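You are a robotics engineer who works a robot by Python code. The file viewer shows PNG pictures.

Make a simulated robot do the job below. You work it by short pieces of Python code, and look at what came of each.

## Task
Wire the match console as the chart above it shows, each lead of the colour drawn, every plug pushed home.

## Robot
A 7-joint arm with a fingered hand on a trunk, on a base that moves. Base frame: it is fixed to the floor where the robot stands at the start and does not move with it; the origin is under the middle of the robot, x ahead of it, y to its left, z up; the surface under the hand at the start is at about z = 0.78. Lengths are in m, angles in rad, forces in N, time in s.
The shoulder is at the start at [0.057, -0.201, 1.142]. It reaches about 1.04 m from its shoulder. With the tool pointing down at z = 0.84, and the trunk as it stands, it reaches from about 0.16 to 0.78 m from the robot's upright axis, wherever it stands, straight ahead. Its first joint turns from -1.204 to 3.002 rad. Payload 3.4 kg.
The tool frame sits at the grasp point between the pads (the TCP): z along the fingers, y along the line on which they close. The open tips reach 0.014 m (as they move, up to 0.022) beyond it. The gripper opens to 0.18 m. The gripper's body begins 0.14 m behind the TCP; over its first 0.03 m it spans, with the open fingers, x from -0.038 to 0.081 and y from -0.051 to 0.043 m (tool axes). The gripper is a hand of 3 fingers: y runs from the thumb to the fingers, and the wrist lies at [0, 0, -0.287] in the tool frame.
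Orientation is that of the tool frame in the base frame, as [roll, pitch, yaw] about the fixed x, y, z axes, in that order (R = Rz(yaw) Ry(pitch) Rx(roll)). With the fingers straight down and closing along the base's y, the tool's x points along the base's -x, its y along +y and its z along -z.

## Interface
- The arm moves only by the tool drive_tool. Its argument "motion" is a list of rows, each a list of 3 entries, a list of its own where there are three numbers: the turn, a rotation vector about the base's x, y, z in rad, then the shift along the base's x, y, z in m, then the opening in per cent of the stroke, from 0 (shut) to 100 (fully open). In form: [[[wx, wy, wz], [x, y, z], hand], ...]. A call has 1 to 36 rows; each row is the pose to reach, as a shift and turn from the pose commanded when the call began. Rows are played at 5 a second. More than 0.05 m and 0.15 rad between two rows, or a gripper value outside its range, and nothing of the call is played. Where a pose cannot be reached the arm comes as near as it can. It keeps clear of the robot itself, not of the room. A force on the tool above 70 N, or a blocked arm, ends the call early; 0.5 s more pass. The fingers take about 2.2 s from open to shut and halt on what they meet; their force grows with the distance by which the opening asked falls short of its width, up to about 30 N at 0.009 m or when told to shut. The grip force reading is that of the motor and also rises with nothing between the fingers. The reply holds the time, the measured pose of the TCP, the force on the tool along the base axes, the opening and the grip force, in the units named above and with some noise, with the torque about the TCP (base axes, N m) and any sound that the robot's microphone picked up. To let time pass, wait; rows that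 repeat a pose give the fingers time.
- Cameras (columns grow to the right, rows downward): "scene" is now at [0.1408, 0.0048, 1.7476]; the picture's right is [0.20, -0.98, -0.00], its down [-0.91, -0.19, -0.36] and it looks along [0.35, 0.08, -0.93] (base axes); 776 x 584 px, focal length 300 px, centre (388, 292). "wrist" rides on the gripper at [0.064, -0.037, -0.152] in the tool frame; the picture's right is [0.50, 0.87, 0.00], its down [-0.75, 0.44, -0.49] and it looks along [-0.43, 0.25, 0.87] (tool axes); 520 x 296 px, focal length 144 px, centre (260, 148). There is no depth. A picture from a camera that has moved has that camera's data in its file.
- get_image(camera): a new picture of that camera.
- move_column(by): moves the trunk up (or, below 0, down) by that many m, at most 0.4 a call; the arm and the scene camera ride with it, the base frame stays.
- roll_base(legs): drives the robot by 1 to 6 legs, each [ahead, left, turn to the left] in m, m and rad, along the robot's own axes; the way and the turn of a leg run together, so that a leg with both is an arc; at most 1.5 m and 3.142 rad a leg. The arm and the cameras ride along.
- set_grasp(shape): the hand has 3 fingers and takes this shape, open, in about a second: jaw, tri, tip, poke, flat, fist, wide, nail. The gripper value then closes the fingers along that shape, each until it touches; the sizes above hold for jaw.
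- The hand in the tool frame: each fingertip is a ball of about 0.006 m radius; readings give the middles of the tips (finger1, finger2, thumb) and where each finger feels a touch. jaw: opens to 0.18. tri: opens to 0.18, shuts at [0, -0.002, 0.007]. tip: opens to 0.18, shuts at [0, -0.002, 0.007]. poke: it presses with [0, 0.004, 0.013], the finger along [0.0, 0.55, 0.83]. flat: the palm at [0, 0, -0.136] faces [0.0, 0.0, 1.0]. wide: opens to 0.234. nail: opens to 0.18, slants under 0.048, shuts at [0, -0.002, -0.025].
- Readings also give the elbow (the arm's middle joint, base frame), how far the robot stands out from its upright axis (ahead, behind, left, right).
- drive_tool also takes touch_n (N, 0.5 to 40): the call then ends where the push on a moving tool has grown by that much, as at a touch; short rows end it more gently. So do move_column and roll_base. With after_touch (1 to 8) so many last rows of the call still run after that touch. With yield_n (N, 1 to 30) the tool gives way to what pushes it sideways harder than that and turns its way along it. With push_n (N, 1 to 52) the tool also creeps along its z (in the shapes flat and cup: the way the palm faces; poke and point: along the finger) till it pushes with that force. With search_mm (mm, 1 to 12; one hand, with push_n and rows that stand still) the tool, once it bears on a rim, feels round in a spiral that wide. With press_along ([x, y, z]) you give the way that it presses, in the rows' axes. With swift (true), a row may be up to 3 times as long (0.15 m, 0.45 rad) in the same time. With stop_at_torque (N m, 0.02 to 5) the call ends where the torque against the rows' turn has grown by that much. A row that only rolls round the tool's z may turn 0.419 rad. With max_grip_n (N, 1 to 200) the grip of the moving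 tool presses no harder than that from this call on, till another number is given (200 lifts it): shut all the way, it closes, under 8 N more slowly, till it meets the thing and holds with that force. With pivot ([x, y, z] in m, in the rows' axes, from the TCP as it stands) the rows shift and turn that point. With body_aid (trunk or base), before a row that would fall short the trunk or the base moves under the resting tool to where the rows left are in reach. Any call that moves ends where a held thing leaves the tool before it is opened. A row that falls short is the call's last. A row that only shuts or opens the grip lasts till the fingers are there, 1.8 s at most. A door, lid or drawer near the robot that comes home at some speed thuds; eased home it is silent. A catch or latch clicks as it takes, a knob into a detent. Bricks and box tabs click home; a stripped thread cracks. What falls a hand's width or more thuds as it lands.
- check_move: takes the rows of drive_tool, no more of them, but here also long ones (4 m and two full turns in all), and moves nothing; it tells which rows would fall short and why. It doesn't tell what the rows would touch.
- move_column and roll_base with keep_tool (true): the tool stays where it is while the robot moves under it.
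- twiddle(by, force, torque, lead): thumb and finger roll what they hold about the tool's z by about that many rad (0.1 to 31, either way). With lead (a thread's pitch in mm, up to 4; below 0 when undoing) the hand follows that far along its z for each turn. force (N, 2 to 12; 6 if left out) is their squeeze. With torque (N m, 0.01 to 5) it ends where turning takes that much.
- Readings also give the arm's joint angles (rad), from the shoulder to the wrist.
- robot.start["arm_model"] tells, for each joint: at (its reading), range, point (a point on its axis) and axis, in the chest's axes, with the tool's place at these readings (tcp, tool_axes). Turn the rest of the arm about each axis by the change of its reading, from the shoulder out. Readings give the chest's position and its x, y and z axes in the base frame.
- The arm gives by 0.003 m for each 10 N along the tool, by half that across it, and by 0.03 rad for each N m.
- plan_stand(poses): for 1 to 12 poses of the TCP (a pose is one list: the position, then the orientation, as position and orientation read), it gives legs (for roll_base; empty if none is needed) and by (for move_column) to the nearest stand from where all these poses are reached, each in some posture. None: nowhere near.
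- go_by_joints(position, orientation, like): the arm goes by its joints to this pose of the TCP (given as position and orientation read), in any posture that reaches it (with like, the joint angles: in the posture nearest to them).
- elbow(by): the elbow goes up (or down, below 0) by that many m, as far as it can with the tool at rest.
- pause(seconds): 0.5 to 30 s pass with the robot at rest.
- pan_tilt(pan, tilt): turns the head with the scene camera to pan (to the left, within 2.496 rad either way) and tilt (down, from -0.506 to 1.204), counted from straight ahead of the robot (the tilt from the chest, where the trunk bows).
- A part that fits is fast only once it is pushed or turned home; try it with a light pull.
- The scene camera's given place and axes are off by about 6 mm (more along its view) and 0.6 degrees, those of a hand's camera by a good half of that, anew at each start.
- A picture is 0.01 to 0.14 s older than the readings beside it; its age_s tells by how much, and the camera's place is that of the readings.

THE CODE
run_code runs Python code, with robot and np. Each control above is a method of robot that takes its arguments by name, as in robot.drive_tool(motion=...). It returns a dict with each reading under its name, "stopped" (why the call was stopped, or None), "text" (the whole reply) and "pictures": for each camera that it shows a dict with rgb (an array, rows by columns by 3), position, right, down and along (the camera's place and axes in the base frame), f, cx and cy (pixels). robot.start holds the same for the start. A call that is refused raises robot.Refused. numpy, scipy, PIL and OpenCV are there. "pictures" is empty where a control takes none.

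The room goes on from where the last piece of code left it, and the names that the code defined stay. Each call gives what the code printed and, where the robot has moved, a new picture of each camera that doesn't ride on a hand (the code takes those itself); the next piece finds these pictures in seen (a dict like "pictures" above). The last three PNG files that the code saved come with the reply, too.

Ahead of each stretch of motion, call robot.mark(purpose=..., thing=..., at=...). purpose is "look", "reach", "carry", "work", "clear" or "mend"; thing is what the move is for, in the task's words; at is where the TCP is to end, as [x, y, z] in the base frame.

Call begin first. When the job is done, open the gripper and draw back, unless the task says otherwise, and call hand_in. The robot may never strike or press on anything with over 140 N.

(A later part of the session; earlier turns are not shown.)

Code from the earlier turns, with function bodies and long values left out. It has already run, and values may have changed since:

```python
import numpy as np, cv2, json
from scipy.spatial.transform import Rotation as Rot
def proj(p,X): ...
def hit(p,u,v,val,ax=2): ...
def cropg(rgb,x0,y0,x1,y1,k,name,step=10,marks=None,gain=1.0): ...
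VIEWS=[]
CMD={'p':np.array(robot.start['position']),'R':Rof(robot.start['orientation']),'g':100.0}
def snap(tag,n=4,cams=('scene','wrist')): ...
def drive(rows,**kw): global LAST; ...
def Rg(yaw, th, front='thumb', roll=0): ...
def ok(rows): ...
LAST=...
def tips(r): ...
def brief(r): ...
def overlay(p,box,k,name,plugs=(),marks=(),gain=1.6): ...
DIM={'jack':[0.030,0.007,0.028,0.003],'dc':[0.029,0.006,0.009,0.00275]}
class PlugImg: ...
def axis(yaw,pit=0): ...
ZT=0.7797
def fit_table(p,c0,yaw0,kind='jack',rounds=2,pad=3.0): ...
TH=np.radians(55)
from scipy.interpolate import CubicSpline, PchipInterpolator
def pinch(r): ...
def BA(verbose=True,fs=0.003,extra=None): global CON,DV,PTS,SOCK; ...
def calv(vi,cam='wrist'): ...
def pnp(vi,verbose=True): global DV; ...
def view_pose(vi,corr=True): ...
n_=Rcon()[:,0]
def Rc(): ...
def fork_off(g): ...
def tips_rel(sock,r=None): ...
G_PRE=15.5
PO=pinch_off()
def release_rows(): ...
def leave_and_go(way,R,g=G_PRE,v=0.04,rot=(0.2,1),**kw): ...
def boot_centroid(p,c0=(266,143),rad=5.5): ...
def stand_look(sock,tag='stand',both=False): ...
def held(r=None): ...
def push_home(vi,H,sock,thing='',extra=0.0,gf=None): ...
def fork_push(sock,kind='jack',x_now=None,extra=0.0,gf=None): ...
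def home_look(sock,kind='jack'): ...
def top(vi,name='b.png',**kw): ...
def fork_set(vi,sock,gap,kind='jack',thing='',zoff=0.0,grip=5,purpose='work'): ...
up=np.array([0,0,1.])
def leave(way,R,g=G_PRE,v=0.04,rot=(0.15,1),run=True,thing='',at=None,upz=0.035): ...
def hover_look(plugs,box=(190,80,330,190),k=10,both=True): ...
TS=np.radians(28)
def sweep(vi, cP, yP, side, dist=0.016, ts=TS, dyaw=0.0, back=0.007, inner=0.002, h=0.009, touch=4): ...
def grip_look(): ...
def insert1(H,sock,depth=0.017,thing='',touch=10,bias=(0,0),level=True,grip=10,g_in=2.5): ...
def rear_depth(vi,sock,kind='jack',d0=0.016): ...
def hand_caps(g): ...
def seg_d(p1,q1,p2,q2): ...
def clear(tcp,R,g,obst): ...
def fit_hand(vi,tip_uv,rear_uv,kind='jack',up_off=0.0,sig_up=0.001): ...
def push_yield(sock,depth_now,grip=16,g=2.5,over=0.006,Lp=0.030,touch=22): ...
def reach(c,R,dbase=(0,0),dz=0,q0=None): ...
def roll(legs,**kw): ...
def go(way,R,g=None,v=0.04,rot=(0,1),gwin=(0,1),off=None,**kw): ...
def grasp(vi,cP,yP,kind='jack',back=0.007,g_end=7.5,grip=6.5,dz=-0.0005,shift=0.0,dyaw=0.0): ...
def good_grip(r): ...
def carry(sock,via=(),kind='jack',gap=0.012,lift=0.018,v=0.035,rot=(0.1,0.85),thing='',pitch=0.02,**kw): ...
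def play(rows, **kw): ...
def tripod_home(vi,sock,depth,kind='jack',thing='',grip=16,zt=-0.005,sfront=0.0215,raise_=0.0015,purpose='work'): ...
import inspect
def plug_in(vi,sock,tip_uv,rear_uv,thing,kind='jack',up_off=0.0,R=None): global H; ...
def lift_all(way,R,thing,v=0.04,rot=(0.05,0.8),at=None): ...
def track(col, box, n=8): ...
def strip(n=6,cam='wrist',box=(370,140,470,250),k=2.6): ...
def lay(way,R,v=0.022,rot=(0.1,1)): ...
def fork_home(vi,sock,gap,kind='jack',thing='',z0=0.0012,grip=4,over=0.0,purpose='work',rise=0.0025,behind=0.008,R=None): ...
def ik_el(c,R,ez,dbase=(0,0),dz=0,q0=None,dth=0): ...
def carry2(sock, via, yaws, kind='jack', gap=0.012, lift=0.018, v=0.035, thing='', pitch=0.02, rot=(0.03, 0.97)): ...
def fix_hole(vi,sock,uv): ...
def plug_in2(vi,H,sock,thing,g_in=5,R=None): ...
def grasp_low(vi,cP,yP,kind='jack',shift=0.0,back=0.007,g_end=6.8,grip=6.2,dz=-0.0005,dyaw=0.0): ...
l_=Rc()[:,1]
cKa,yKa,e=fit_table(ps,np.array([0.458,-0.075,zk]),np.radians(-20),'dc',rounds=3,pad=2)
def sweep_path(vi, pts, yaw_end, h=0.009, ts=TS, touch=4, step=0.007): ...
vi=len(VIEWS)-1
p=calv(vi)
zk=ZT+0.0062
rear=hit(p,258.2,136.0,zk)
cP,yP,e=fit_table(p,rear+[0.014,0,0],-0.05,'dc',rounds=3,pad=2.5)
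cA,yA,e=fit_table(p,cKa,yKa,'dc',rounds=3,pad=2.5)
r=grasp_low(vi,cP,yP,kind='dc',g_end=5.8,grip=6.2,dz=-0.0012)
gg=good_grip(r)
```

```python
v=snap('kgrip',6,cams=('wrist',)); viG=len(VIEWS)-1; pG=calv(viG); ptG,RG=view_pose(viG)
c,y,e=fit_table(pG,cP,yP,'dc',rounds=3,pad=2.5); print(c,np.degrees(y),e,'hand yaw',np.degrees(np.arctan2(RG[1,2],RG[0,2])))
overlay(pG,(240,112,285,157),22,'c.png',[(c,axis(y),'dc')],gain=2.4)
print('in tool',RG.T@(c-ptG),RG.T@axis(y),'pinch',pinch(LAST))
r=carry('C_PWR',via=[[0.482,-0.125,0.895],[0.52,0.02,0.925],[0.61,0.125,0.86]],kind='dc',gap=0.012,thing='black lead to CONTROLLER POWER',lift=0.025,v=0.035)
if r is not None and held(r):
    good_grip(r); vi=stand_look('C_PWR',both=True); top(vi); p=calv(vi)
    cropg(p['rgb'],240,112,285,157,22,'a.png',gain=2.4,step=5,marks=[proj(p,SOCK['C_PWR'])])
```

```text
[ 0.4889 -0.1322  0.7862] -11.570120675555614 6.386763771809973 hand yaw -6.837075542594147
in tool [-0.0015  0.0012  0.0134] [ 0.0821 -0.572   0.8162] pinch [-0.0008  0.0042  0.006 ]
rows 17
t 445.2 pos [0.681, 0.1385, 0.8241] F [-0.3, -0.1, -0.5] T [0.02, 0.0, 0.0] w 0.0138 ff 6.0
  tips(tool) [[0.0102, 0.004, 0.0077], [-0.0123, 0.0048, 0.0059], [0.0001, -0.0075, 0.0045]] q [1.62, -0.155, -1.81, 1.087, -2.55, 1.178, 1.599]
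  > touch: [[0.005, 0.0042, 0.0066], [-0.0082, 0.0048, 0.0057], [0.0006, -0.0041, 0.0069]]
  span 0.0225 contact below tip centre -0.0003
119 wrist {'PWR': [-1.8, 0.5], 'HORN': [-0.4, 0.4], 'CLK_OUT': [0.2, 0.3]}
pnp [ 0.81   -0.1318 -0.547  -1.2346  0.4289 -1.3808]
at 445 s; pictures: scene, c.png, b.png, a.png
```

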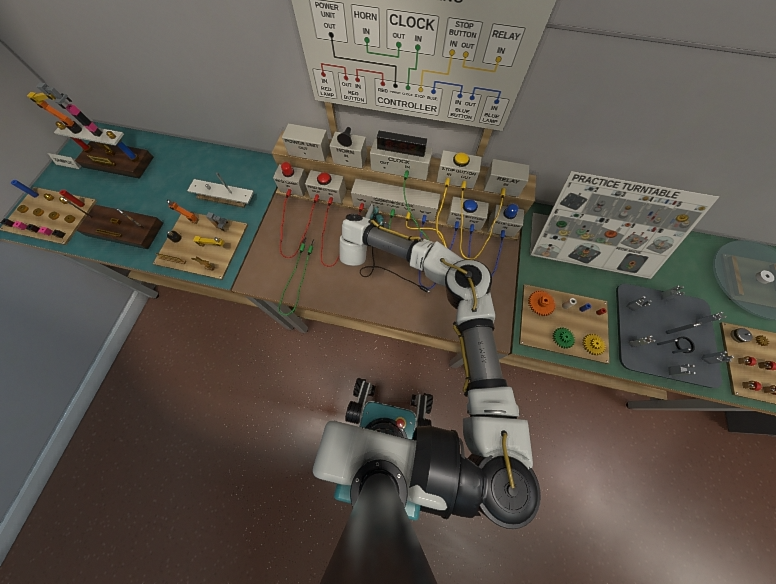

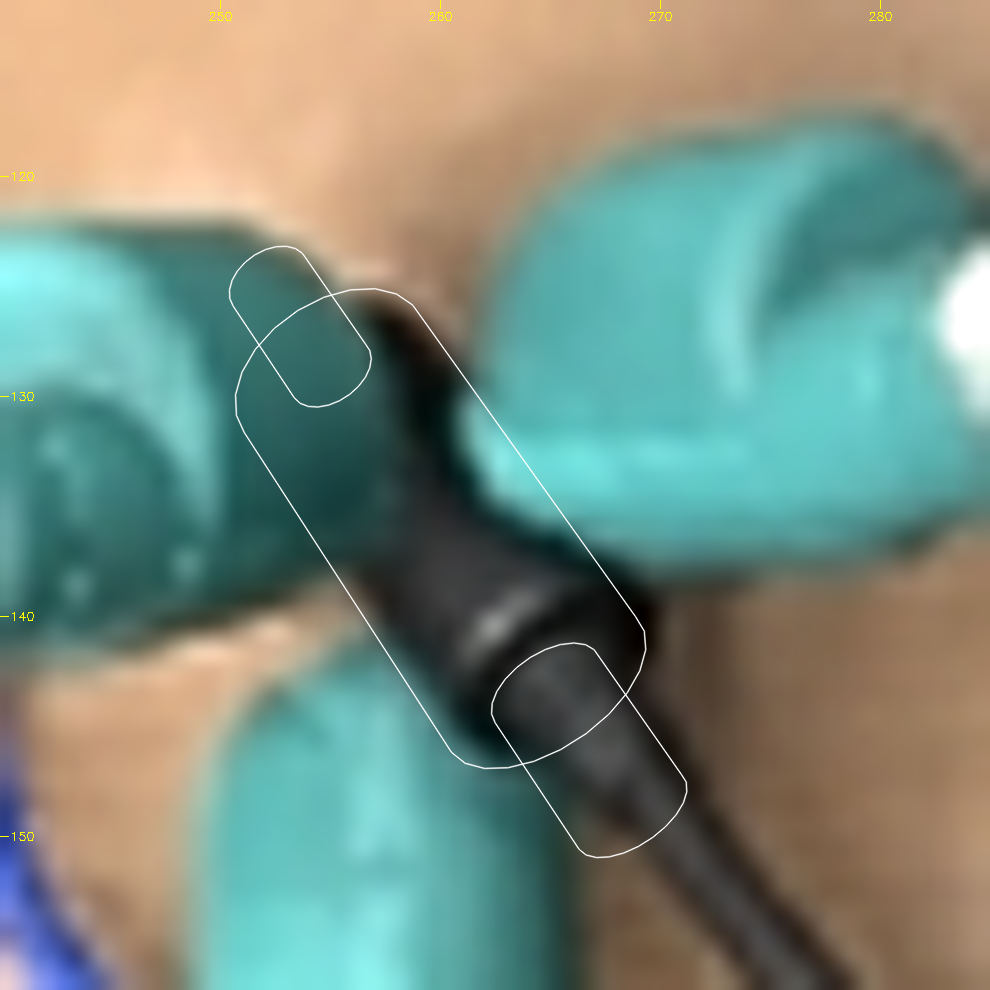

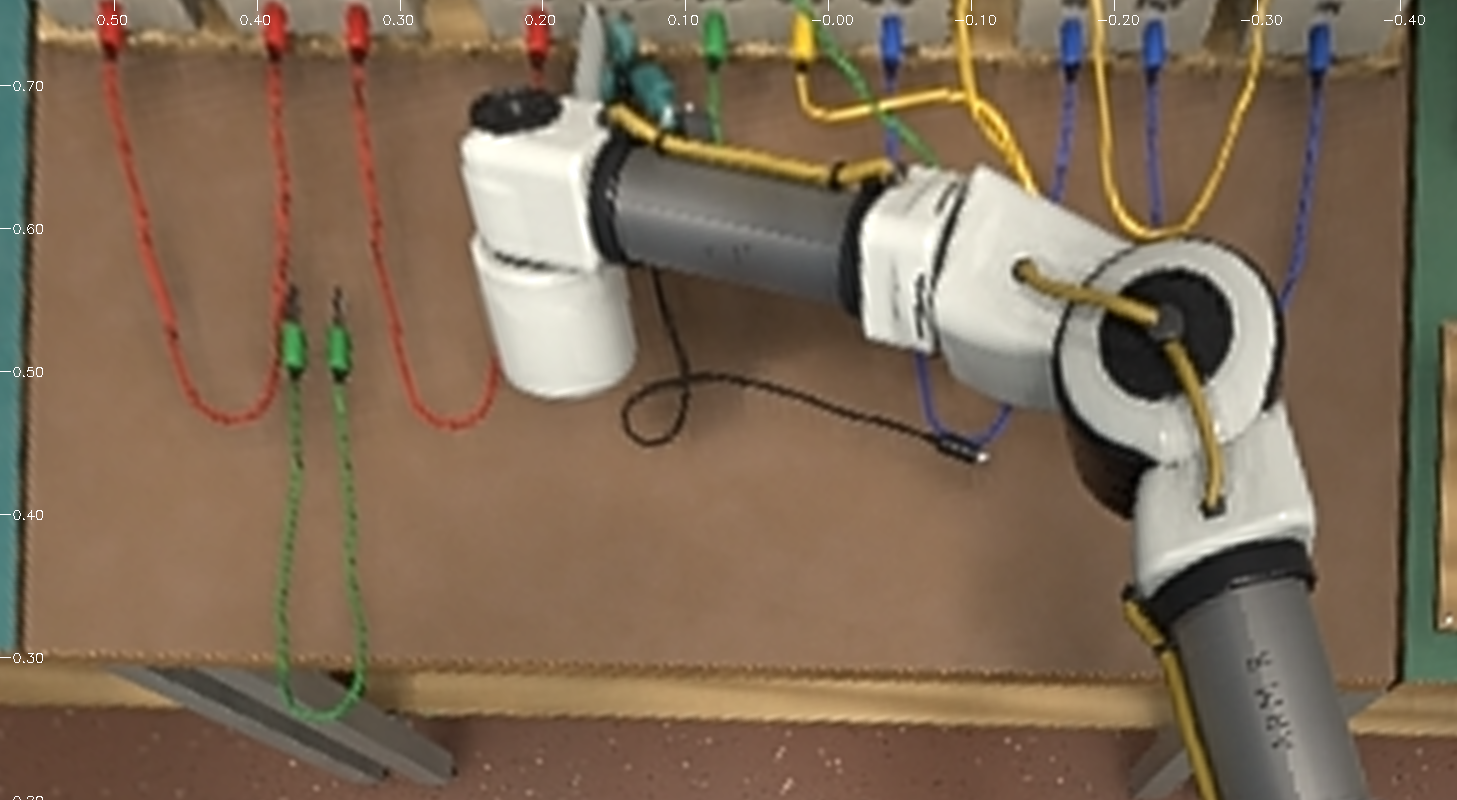

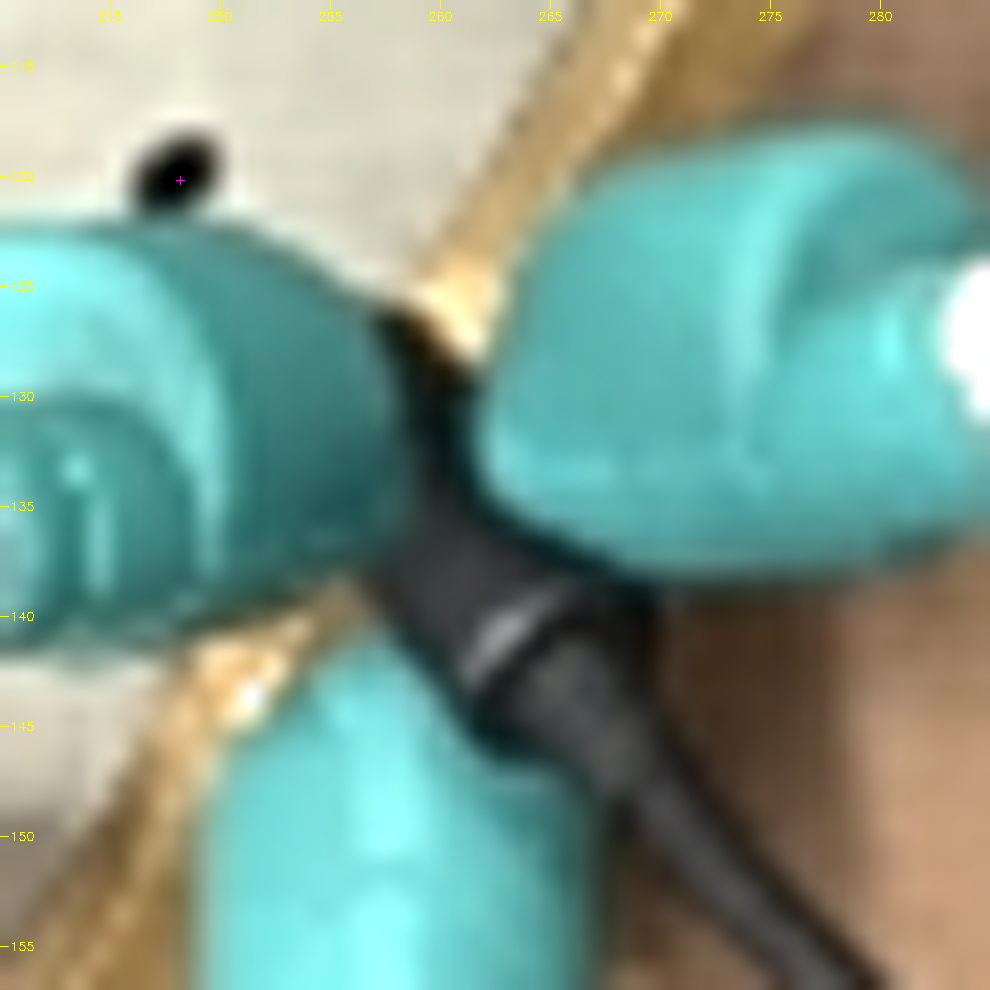

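```python
DIM['dc']=[0.028,0.0062,0.009,0.00275]
def dc_in_hand(viG,rear_uv,fwd_uv):
    p=calv(viG); pt,Rt=view_pose(viG); z=ZT+DIM['dc'][1]
    rr=hit(p,*rear_uv,z); ff=hit(p,*fwd_uv,z); a=(ff-rr)/np.linalg.norm(ff-rr); c=rr+a*0.014
    print('plug yaw - hand yaw %.1f'%np.degrees(np.arctan2(a[1],a[0])-np.arctan2(Rt[1,2],Rt[0,2])),'centre - pinch (along,left,up) mm',np.round(np.array([a,np.cross(up,a),up])@(c-(pt+Rt@pinch(VIEWS[viG]['r'])))*1000,1))
    return Rt.T@(c-pt),Rt.T@a
def H_dc(vi,c_t,a_t):
    pt,Rt=view_pose(vi); tip_t=c_t+a_t*(0.014+0.009)
    return dict(c=pt+Rt@c_t,a=Rt@a_t,tip=pt+Rt@tip_t,tip_t=tip_t,a_t=a_t,c_t=c_t,pt=pt,Rt=Rt,kind='dc',vi=vi)
c_t,a_t=dc_in_hand(viG,(265.6,142.4),(255.7,130.4))
fix_hole(vi,'C_PWR',(248.0,120.0))
H=H_dc(vi,c_t,a_t); print('tip - socket',np.round(Rc().T@(H['tip']-SOCK['C_PWR'])*1000,1),'axis',np.round(Rc().T@H['a'],3))
overlay(calv(vi),(240,112,285,157),22,'a.png',[(H['c'],H['a'],'dc')],gain=2.4)
ps=calv(vi,'scene'); u,v_=proj(ps,H['tip']); overlay(ps,(int(u)-15,int(v_)-12,int(u)+15,int(v_)+18),30,'c.png',[(H['c'],H['a'],'dc')],marks=[proj(ps,SOCK['C_PWR'])],gain=1.6)
```

```text
plug yaw - hand yaw -0.0 centre - pinch (along,left,up) mm [ 7.8  0.4 -2.1]
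hole off by [-0.21 -0.23] px
tip - socket [-10.4   2.2  -2.4] axis [1.    0.003 0.025]
at 445 s; pictures: a.png, c.png
```

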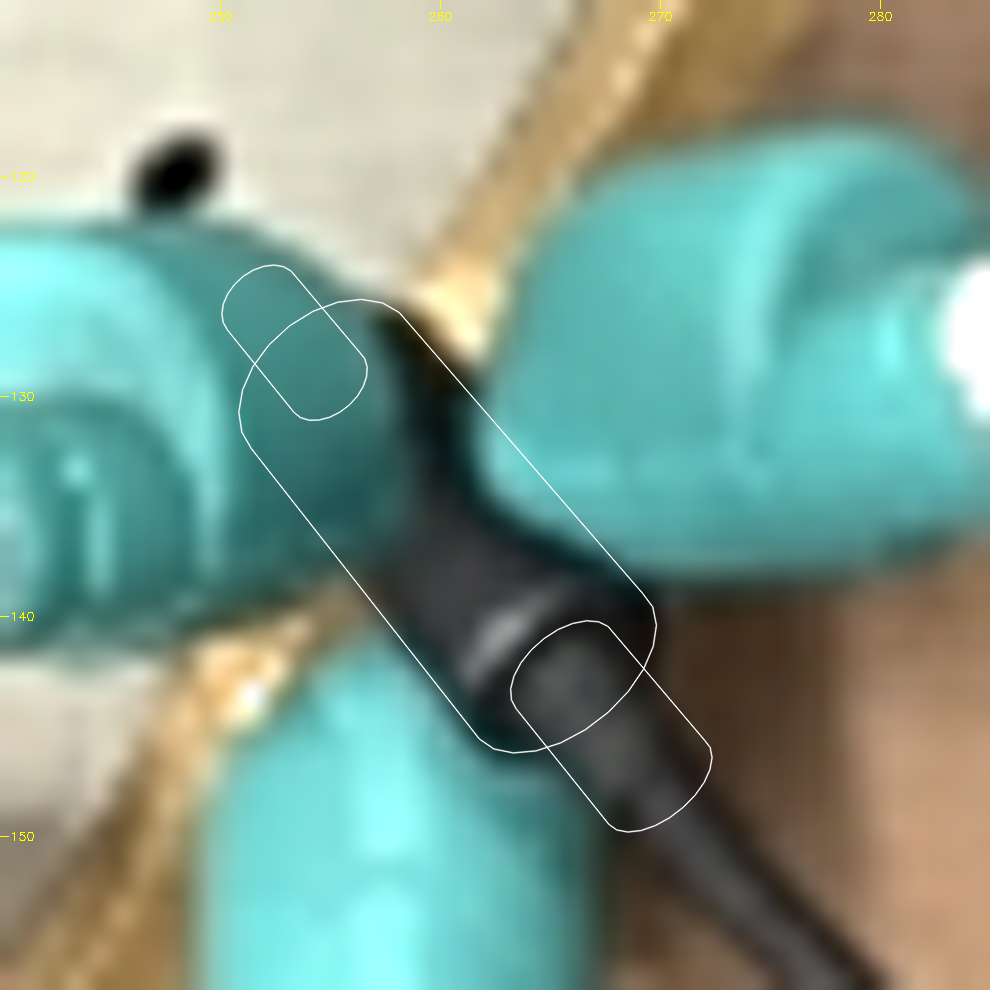

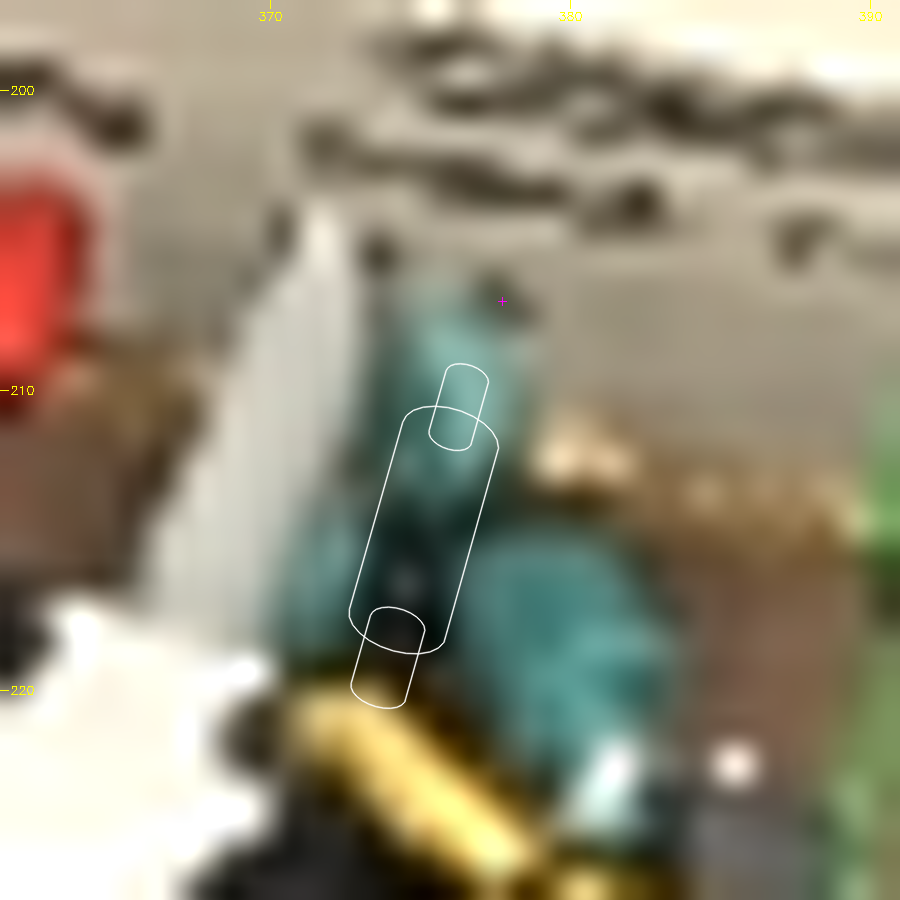

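```python
vi,e2=insert1(H,'C_PWR',thing='black plug into CONTROLLER POWER',depth=0.012,touch=4.5,grip=8,g_in=4.0,bias=(0.0003,0))
overlay(calv(vi),(240,112,285,157),22,'a.png',[(SOCK['C_PWR']-n_*0.014,n_,'dc')],gain=2.4)
```

```text
tip - socket [-10.4   2.2  -2.4]
t 447.4 pos [0.6988, 0.1358, 0.8278] F [-1.5, 1.1, -0.5] T [-0.02, -0.02, 0.03] w 0.0128 ff 7.9
  tips(tool) [[0.0094, 0.0044, 0.0072], [-0.0113, 0.0054, 0.0075], [-0.0003, -0.0071, 0.0045]] q [1.62, -0.155, -1.78, 1.019, -2.506, 1.133, 1.524]
  > touch: [[0.0059, 0.0052, 0.0072], [-0.0085, 0.0054, 0.007], [0.0001, -0.0033, 0.0083]]
  > stopped in row 8: the force on the tool changed by as much as was asked; the commanded pose now lies on the row's line, as far along as the tool got
tip now [ 5.6 -0.3  1.7]
at 447 s; pictures: scene, a.png
```

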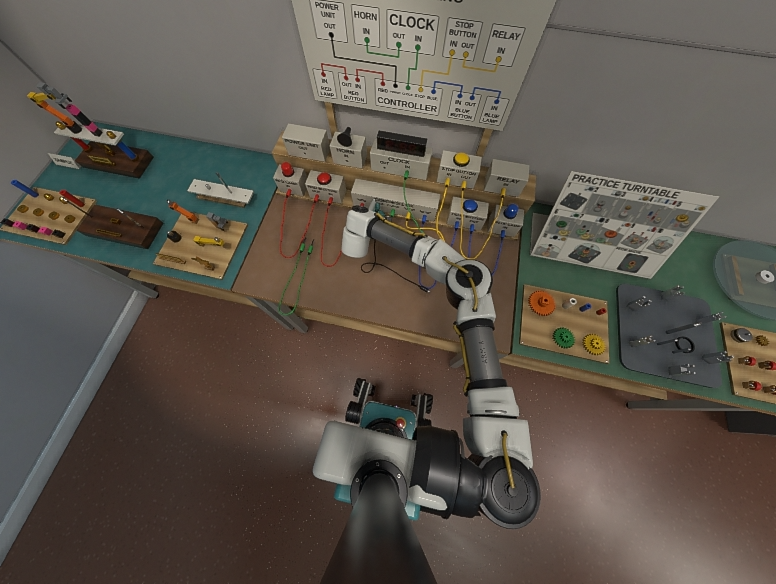

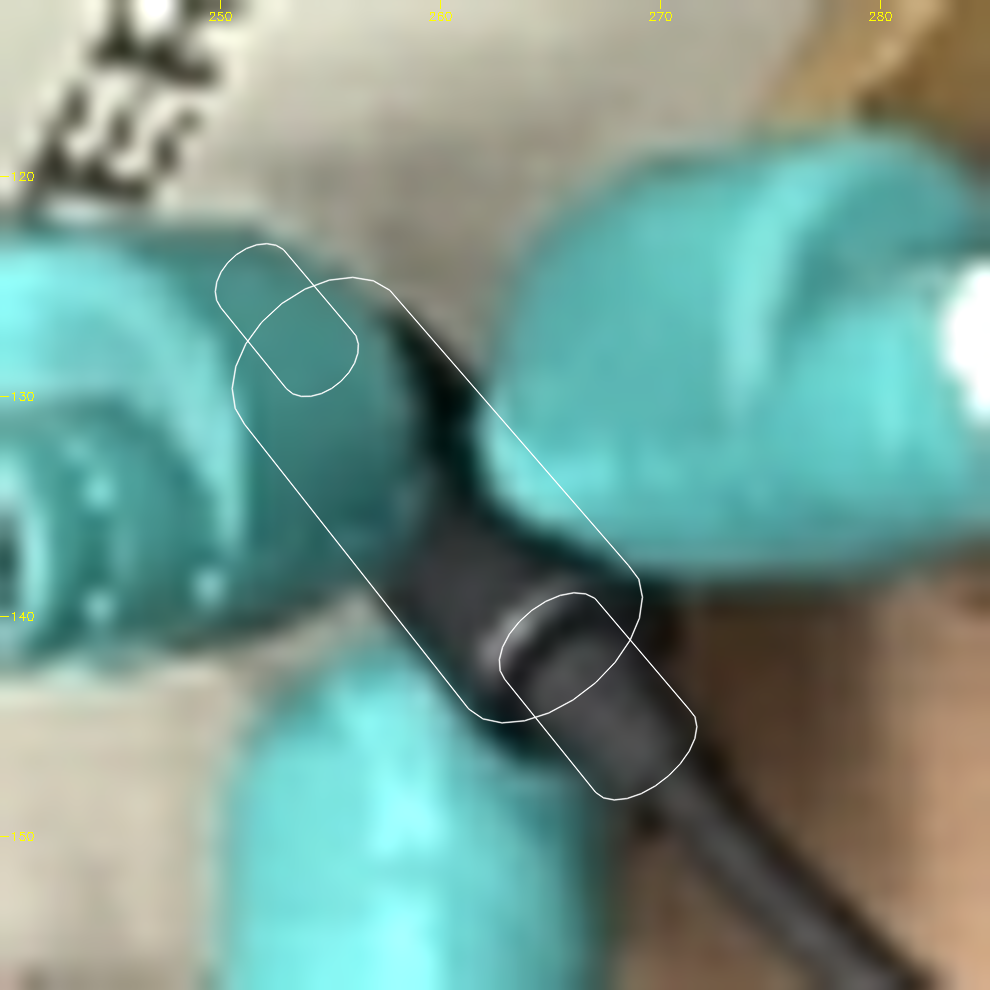

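```python
D=0.009
r=drive([[[0,0,0],n_*D*i/3-l_*0.0012*i/3+up*0.0005*i/3,2.0] for i in range(1,4)],max_grip_n=10,touch_n=11); brief(r); print(np.round(tips_rel('C_PWR'),1).tolist())
v=snap('in',5,cams=('wrist',)); vi=len(VIEWS)-1; pnp(vi)
overlay(calv(vi),(240,112,285,157),22,'a.png',[(SOCK['C_PWR']-n_*0.014,n_,'dc')],gain=2.4)
```

```text
t 448.4 pos [0.7012, 0.135, 0.8285] F [-10.0, 1.3, 1.2] T [0.03, 0.09, 0.03] w 0.0135 ff 9.9
  tips(tool) [[0.0101, 0.0064, 0.0058], [-0.0109, 0.0065, 0.0065], [-0.0002, -0.0049, 0.0047]] q [1.616, -0.155, -1.777, 1.0, -2.499, 1.117, 1.506]
  > touch: [[0.0063, 0.0057, 0.0065], [-0.0075, 0.006, 0.0063], [-0.0001, -0.0017, 0.007]]
[[-24.3, -11.6, 3.0], [-23.9, 9.4, 2.7], [-18.7, -1.4, 13.0]]
121 wrist {'PWR': [-0.4, 1.0], 'HORN': [0.6, 1.2], 'CLK_OUT': [0.9, 1.3]}
pnp [ 1.487  -0.5855 -0.0002 -1.8277  0.5409  0.555 ]
at 448 s; pictures: scene, a.png
```

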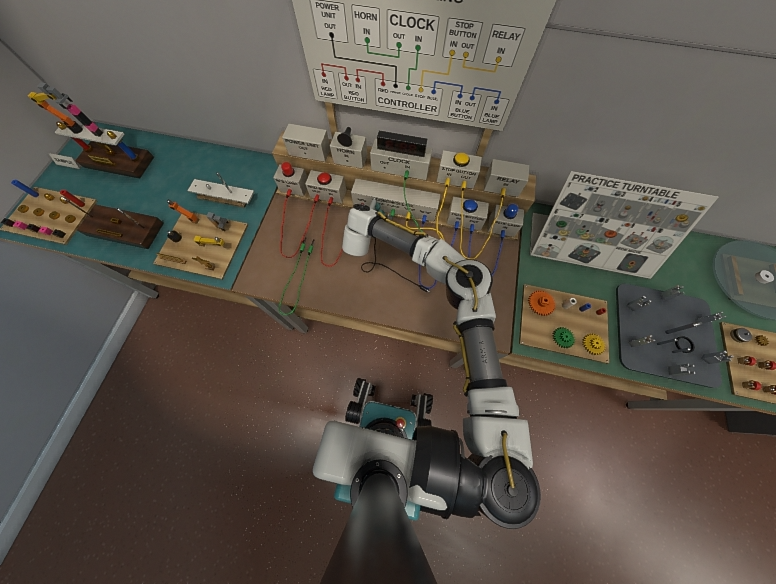

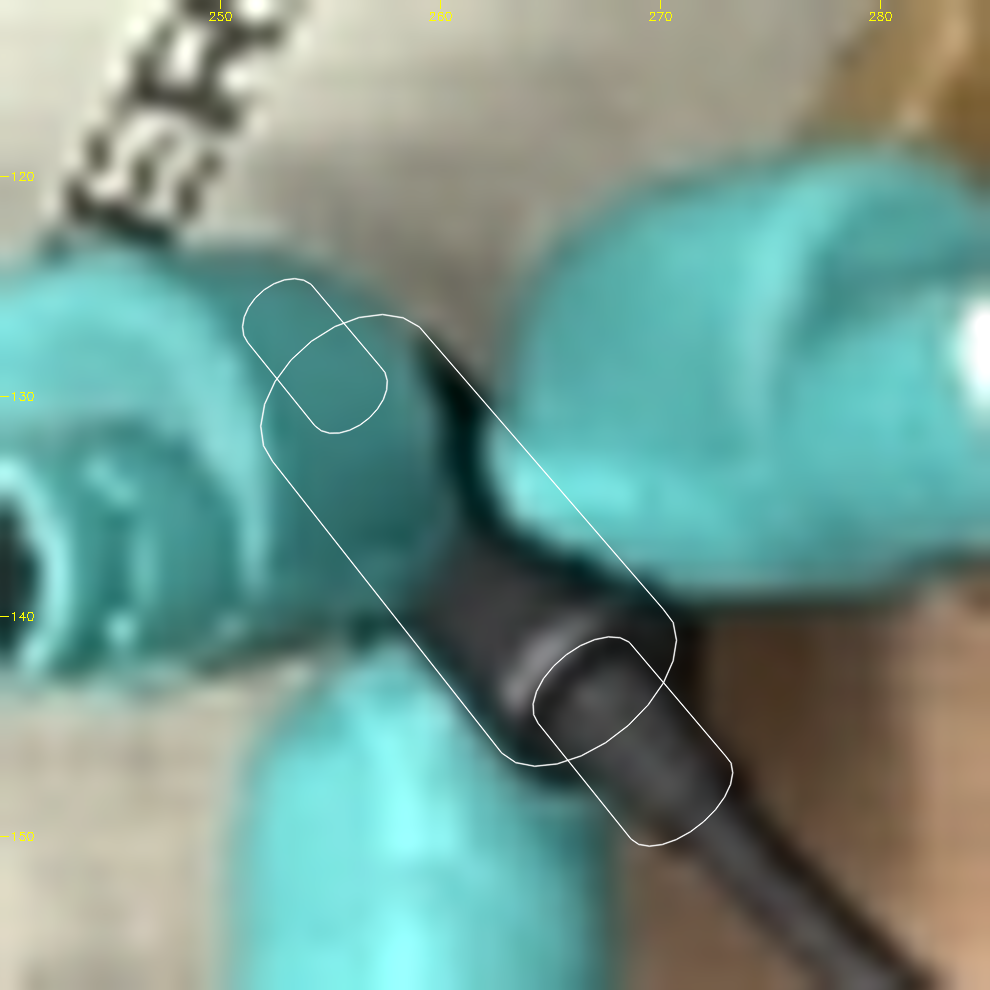

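```python
D=0.007
r=drive([[[0,0,0],n_*0.0005,0]]+[[[0,0,0],n_*D*i/3-l_*0.0004*i/3+up*0.0012*i/3,0] for i in range(1,4)],max_grip_n=17,touch_n=12); brief(r); print(np.round(tips_rel('C_PWR'),1).tolist())
v=snap('in',5,cams=('wrist',)); vi=len(VIEWS)-1; pnp(vi)
overlay(calv(vi),(240,112,285,157),22,'a.png',[(SOCK['C_PWR']-n_*0.014,n_,'dc')],gain=2.4)
```

```text
t 449.6 pos [0.707, 0.1356, 0.8285] F [-14.2, 0.9, -0.2] T [0.01, 0.11, 0.06] w 0.0138 ff 17.3
  tips(tool) [[0.0087, 0.0064, 0.0057], [-0.0112, 0.0074, 0.006], [-0.0002, -0.0028, 0.0032]] q [1.613, -0.166, -1.772, 0.967, -2.494, 1.107, 1.487]
  > touch: [[0.0062, 0.0073, 0.0058], [-0.0082, 0.0062, 0.0067], [0.0, -0.0004, 0.0061]]
  > heard: snap
[[-18.7, -9.5, 3.1], [-19.0, 10.4, 2.3], [-15.4, -0.7, 12.1]]
122 wrist {'PWR': [0.2, 0.9], 'HORN': [0.6, 1.0], 'CLK_OUT': [0.5, 1.1]}
pnp [ 0.8012 -0.449   0.3839 -1.2483  0.6698  0.5928]
at 450 s; pictures: scene, a.png
```

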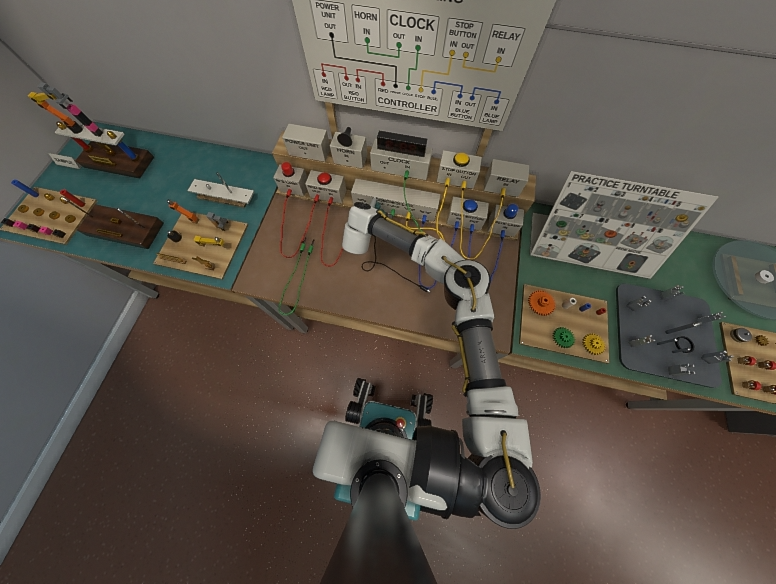

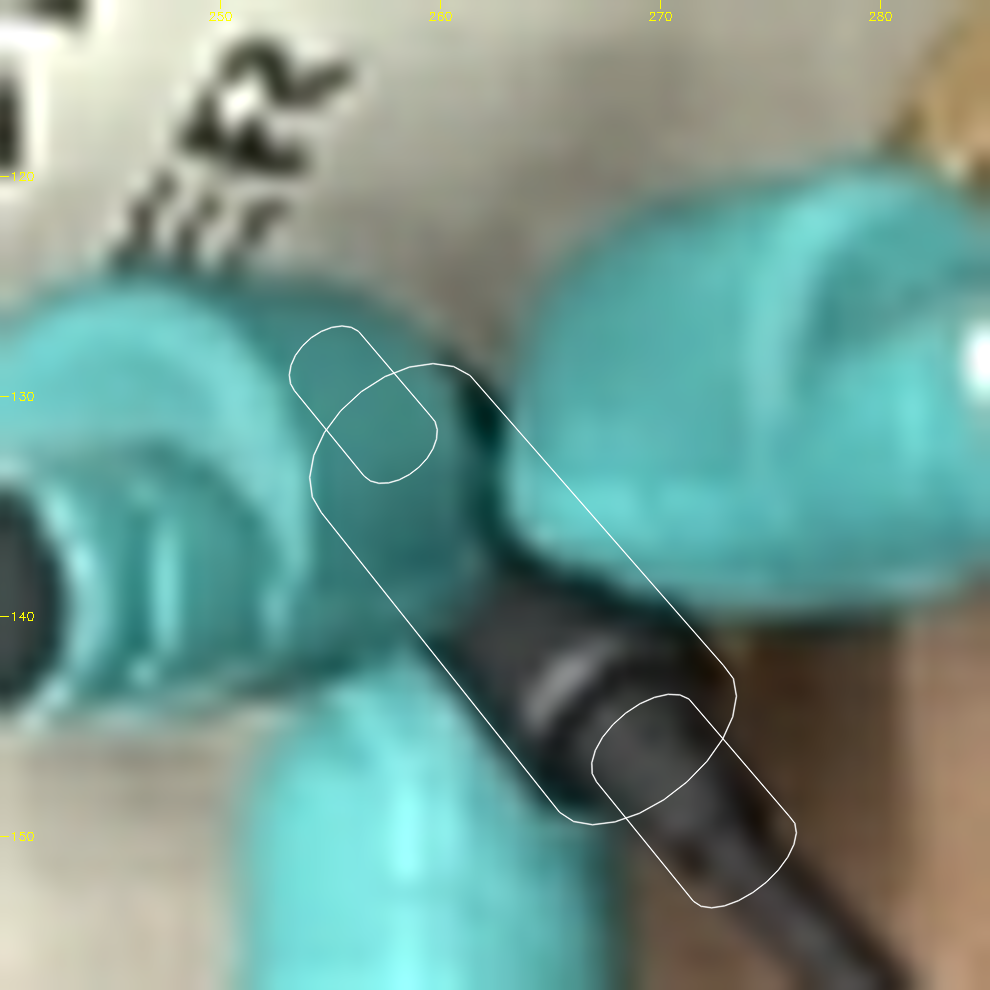

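```python
v=snap('ov',6,cams=('scene',)); vj=len(VIEWS)-1; ps=calv(vj,'scene')
top(vj,x0=0.60,y0=0.20,w=0.40,h=0.22,res=0.0003)
cK,yK,e=fit_table(ps,np.array([0.446,-0.092,ZT+0.0062]),np.radians(-108),'dc',rounds=3,pad=2); print(cK,np.degrees(yK),e)
bx,by=LAST['robot x, y, heading'][:2]
for base in [(-0.05,0.15),(-0.05,0.28),(-0.1,0.28),(-0.1,0.38)]:
    db=(base[0]-bx,base[1]-by); print('base',base); q=np.array([1.85,0.2,-2.15,1.9,-2.2,1.75,2.55])
    for y in (-40,-60,-80,-100,-115):
        o=reach(np.array([0.447,-0.085,0.787]),Rg(np.radians(y),TH),db,q0=q); q=np.array(o[0]); print('   ',y,o)
    print('   PWR',reach(SOCK['PWR']-n_*0.02,Rg(CON[0],TH),db))
```

```text
[ 0.447  -0.0896  0.7859] -111.29054588895349 6.734686977134497
base (-0.05, 0.15)
    -40 ([1.82, 0.46, -2.23, 2.22, -2.39, 1.83, 2.57], np.float64(0.0), 'margin', np.float64(0.18), 'elbow', [0.35, -0.2, 1.18])
    -60 ([1.85, 0.31, -2.24, 1.96, -2.06, 1.82, 2.75], np.float64(0.0), 'margin', np.float64(0.19), 'elbow', [0.37, -0.15, 1.2])
    -80 ([1.86, 0.23, -2.28, 1.69, -1.78, 1.8, 2.82], np.float64(0.0), 'margin', np.float64(0.18), 'elbow', [0.38, -0.12, 1.2])
    -100 ([1.83, 0.2, -2.31, 1.42, -1.55, 1.83, 2.86], np.float64(0.0), 'margin', np.float64(0.14), 'elbow', [0.38, -0.11, 1.19])
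    -115 ([1.8, 0.19, -2.32, 1.22, -1.41, 1.87, 2.88], np.float64(0.0), 'margin', np.float64(0.12), 'elbow', [0.38, -0.1, 1.17])
   PWR ([1.61, -0.4, -1.28, 0.55, -2.69, 1.13, 1.08], np.float64(0.01), 'margin', np.float64(0.0), 'elbow', [0.34, 0.13, 1.14])
base (-0.05, 0.28)
    -40 ([1.58, 1.09, -1.94, 2.35, -2.79, 1.75, 2.06], np.float64(0.0), 'margin', np.float64(0.07), 'elbow', [0.2, -0.25, 1.12])
    -60 ([1.79, 0.77, -2.17, 2.11, -2.39, 1.84, 2.48], np.float64(0.0), 'margin', np.float64(0.16), 'elbow', [0.29, -0.17, 1.17])
    -80 ([1.83, 0.61, -2.22, 1.84, -2.06, 1.84, 2.66], np.float64(0.0), 'margin', np.float64(0.17), 'elbow', [0.33, -0.12, 1.18])
    -100 ([1.83, 0.52, -2.26, 1.55, -1.8, 1.84, 2.74], np.float64(0.0), 'margin', np.float64(0.17), 'elbow', [0.34, -0.09, 1.18])
    -115 ([1.8, 0.48, -2.28, 1.33, -1.63, 1.87, 2.77], np.float64(0.0), 'margin', np.float64(0.14), 'elbow', [0.35, -0.08, 1.17])
   PWR ([1.83, -0.02, -1.78, 1.05, -2.27, 1.09, 1.35], np.float64(0.0), 'margin', np.float64(0.38), 'elbow', [0.38, 0.12, 1.2])
base (-0.1, 0.28)
    -40 ([1.6, 1.04, -1.91, 2.22, -2.74, 1.66, 2.01], np.float64(0.0), 'margin', np.float64(0.12), 'elbow', [0.16, -0.24, 1.12])
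    -60 ([1.78, 0.74, -2.12, 1.97, -2.39, 1.78, 2.38], np.float64(0.0), 'margin', np.float64(0.23), 'elbow', [0.25, -0.16, 1.17])
    -80 ([1.81, 0.57, -2.19, 1.68, -2.08, 1.8, 2.54], np.float64(0.0), 'margin', np.float64(0.21), 'elbow', [0.28, -0.11, 1.18])
    -100 ([1.79, 0.46, -2.22, 1.36, -1.83, 1.83, 2.61], np.float64(0.0), 'margin', np.float64(0.18), 'elbow', [0.3, -0.07, 1.17])
    -115 ([1.75, 0.41, -2.23, 1.11, -1.67, 1.88, 2.63], np.float64(0.0), 'margin', np.float64(0.13), 'elbow', [0.31, -0.05, 1.16])
   PWR ([1.78, -0.1, -1.75, 0.77, -2.23, 0.97, 1.18], np.float64(0.0), 'margin', np.float64(0.3), 'elbow', [0.33, 0.15, 1.18])
base (-0.1, 0.38)
    -40 ([1.47, 1.32, -1.75, 2.18, -2.81, 1.42, 1.81], np.float64(0.0), 'margin', np.float64(0.05), 'elbow', [0.07, -0.19, 1.12])
    -60 ([1.65, 1.07, -1.93, 2.0, -2.6, 1.7, 2.1], np.float64(0.0), 'margin', np.float64(0.26), 'elbow', [0.16, -0.14, 1.13])
    -80 ([1.77, 0.83, -2.09, 1.72, -2.29, 1.78, 2.35], np.float64(0.0), 'margin', np.float64(0.23), 'elbow', [0.22, -0.09, 1.16])
    -100 ([1.77, 0.68, -2.15, 1.39, -2.01, 1.81, 2.47], np.float64(0.0), 'margin', np.float64(0.2), 'elbow', [0.26, -0.04, 1.16])
    -115 ([1.73, 0.59, -2.17, 1.11, -1.84, 1.85, 2.49], np.float64(0.0), 'margin', np.float64(0.15), 'elbow', [0.28, -0.02, 1.15])
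   PWR ([1.81, 0.15, -1.77, 1.05, -2.25, 0.96, 1.22], np.float64(0.0), 'margin', np.float64(0.56), 'elbow', [0.33, 0.15, 1.19])
at 450 s; pictures: b.png
```

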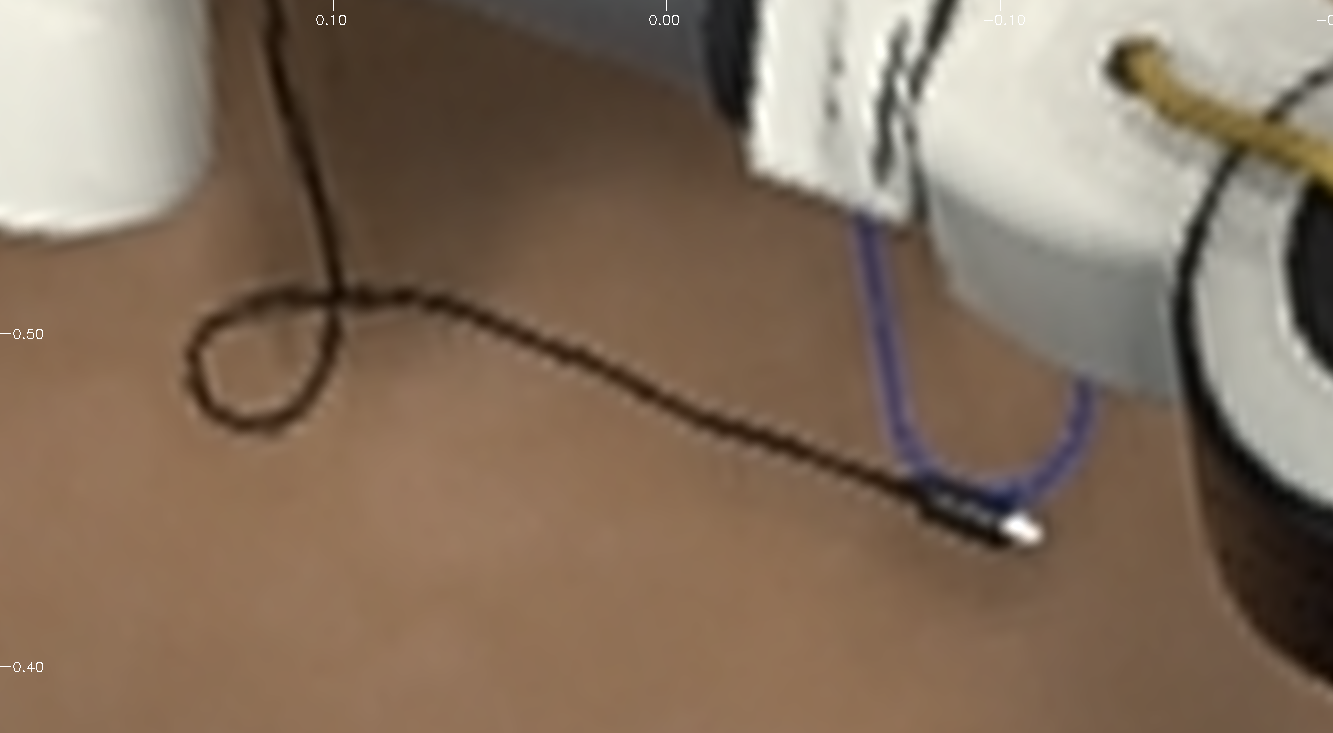

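```python
a=axis(yK); l=np.cross(up,a); Rs=Rg(yK,TS)
cf=cK-0.040*a-l*0.0083; cf[2]=ZT+0.034; hov=cf+Rs@(PO-fork_off(G_PRE))
r=leave([[0.62,0.105,0.875],[0.52,0.03,0.885]],Rg(np.radians(-42),np.radians(40)),thing='black lead, second plug',at=hov,upz=0.028)
if r is not None and r['stopped'] is None:
    r=roll([[0.025,0.35,0]],keep_tool=True); print(LAST['elbow'])
    if r['stopped'] is None:
        r=go([hov+[0.008,0.012,0.025],hov],Rs,G_PRE,v=0.03,rot=(0,0.85))
        vi,out=hover_look([(cK,yK,'dc')]); top(vi)
```

```text
t 453.4 pos [0.5225, 0.0269, 0.8952] F [0.3, -0.8, -0.2] T [0.01, 0.0, -0.01] w 0.0281 ff 0.1
  tips(tool) [[0.0181, 0.0103, 0.0067], [-0.0163, 0.0096, 0.0068], [0.0004, -0.0192, 0.0071]] q [1.805, -0.099, -1.712, 1.304, -2.028, 1.82, 2.065]
t 460.8 pos [0.5213, 0.021, 0.8955] F [0.8, -0.7, 0.2] T [0.01, 0.0, -0.02] w 0.0281 ff 0.0
  tips(tool) [[0.0181, 0.0103, 0.0067], [-0.0163, 0.0096, 0.0068], [0.0004, -0.0192, 0.0071]] q [1.904, 0.806, -1.836, 2.012, -2.14, 1.665, 1.922]
  base [-0.0664, 0.2873, -0.012]
[0.2632, -0.1742, 1.2107]
t 464.2 pos [0.4512, -0.0549, 0.8229] F [0.0, 0.8, -0.1] T [-0.02, 0.01, -0.01] w 0.0281 ff 0.0
  tips(tool) [[0.0181, 0.0103, 0.0067], [-0.0163, 0.0096, 0.0068], [0.0004, -0.0192, 0.0071]] q [1.74, 0.831, -1.813, 1.583, -1.754, 1.812, 2.669]
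124 wrist {}
no holes seen
[ 0.4457 -0.0912  0.7859] -110.5912879136783 5.76853816110172
at 464 s; pictures: scene, a.png, b.png
```

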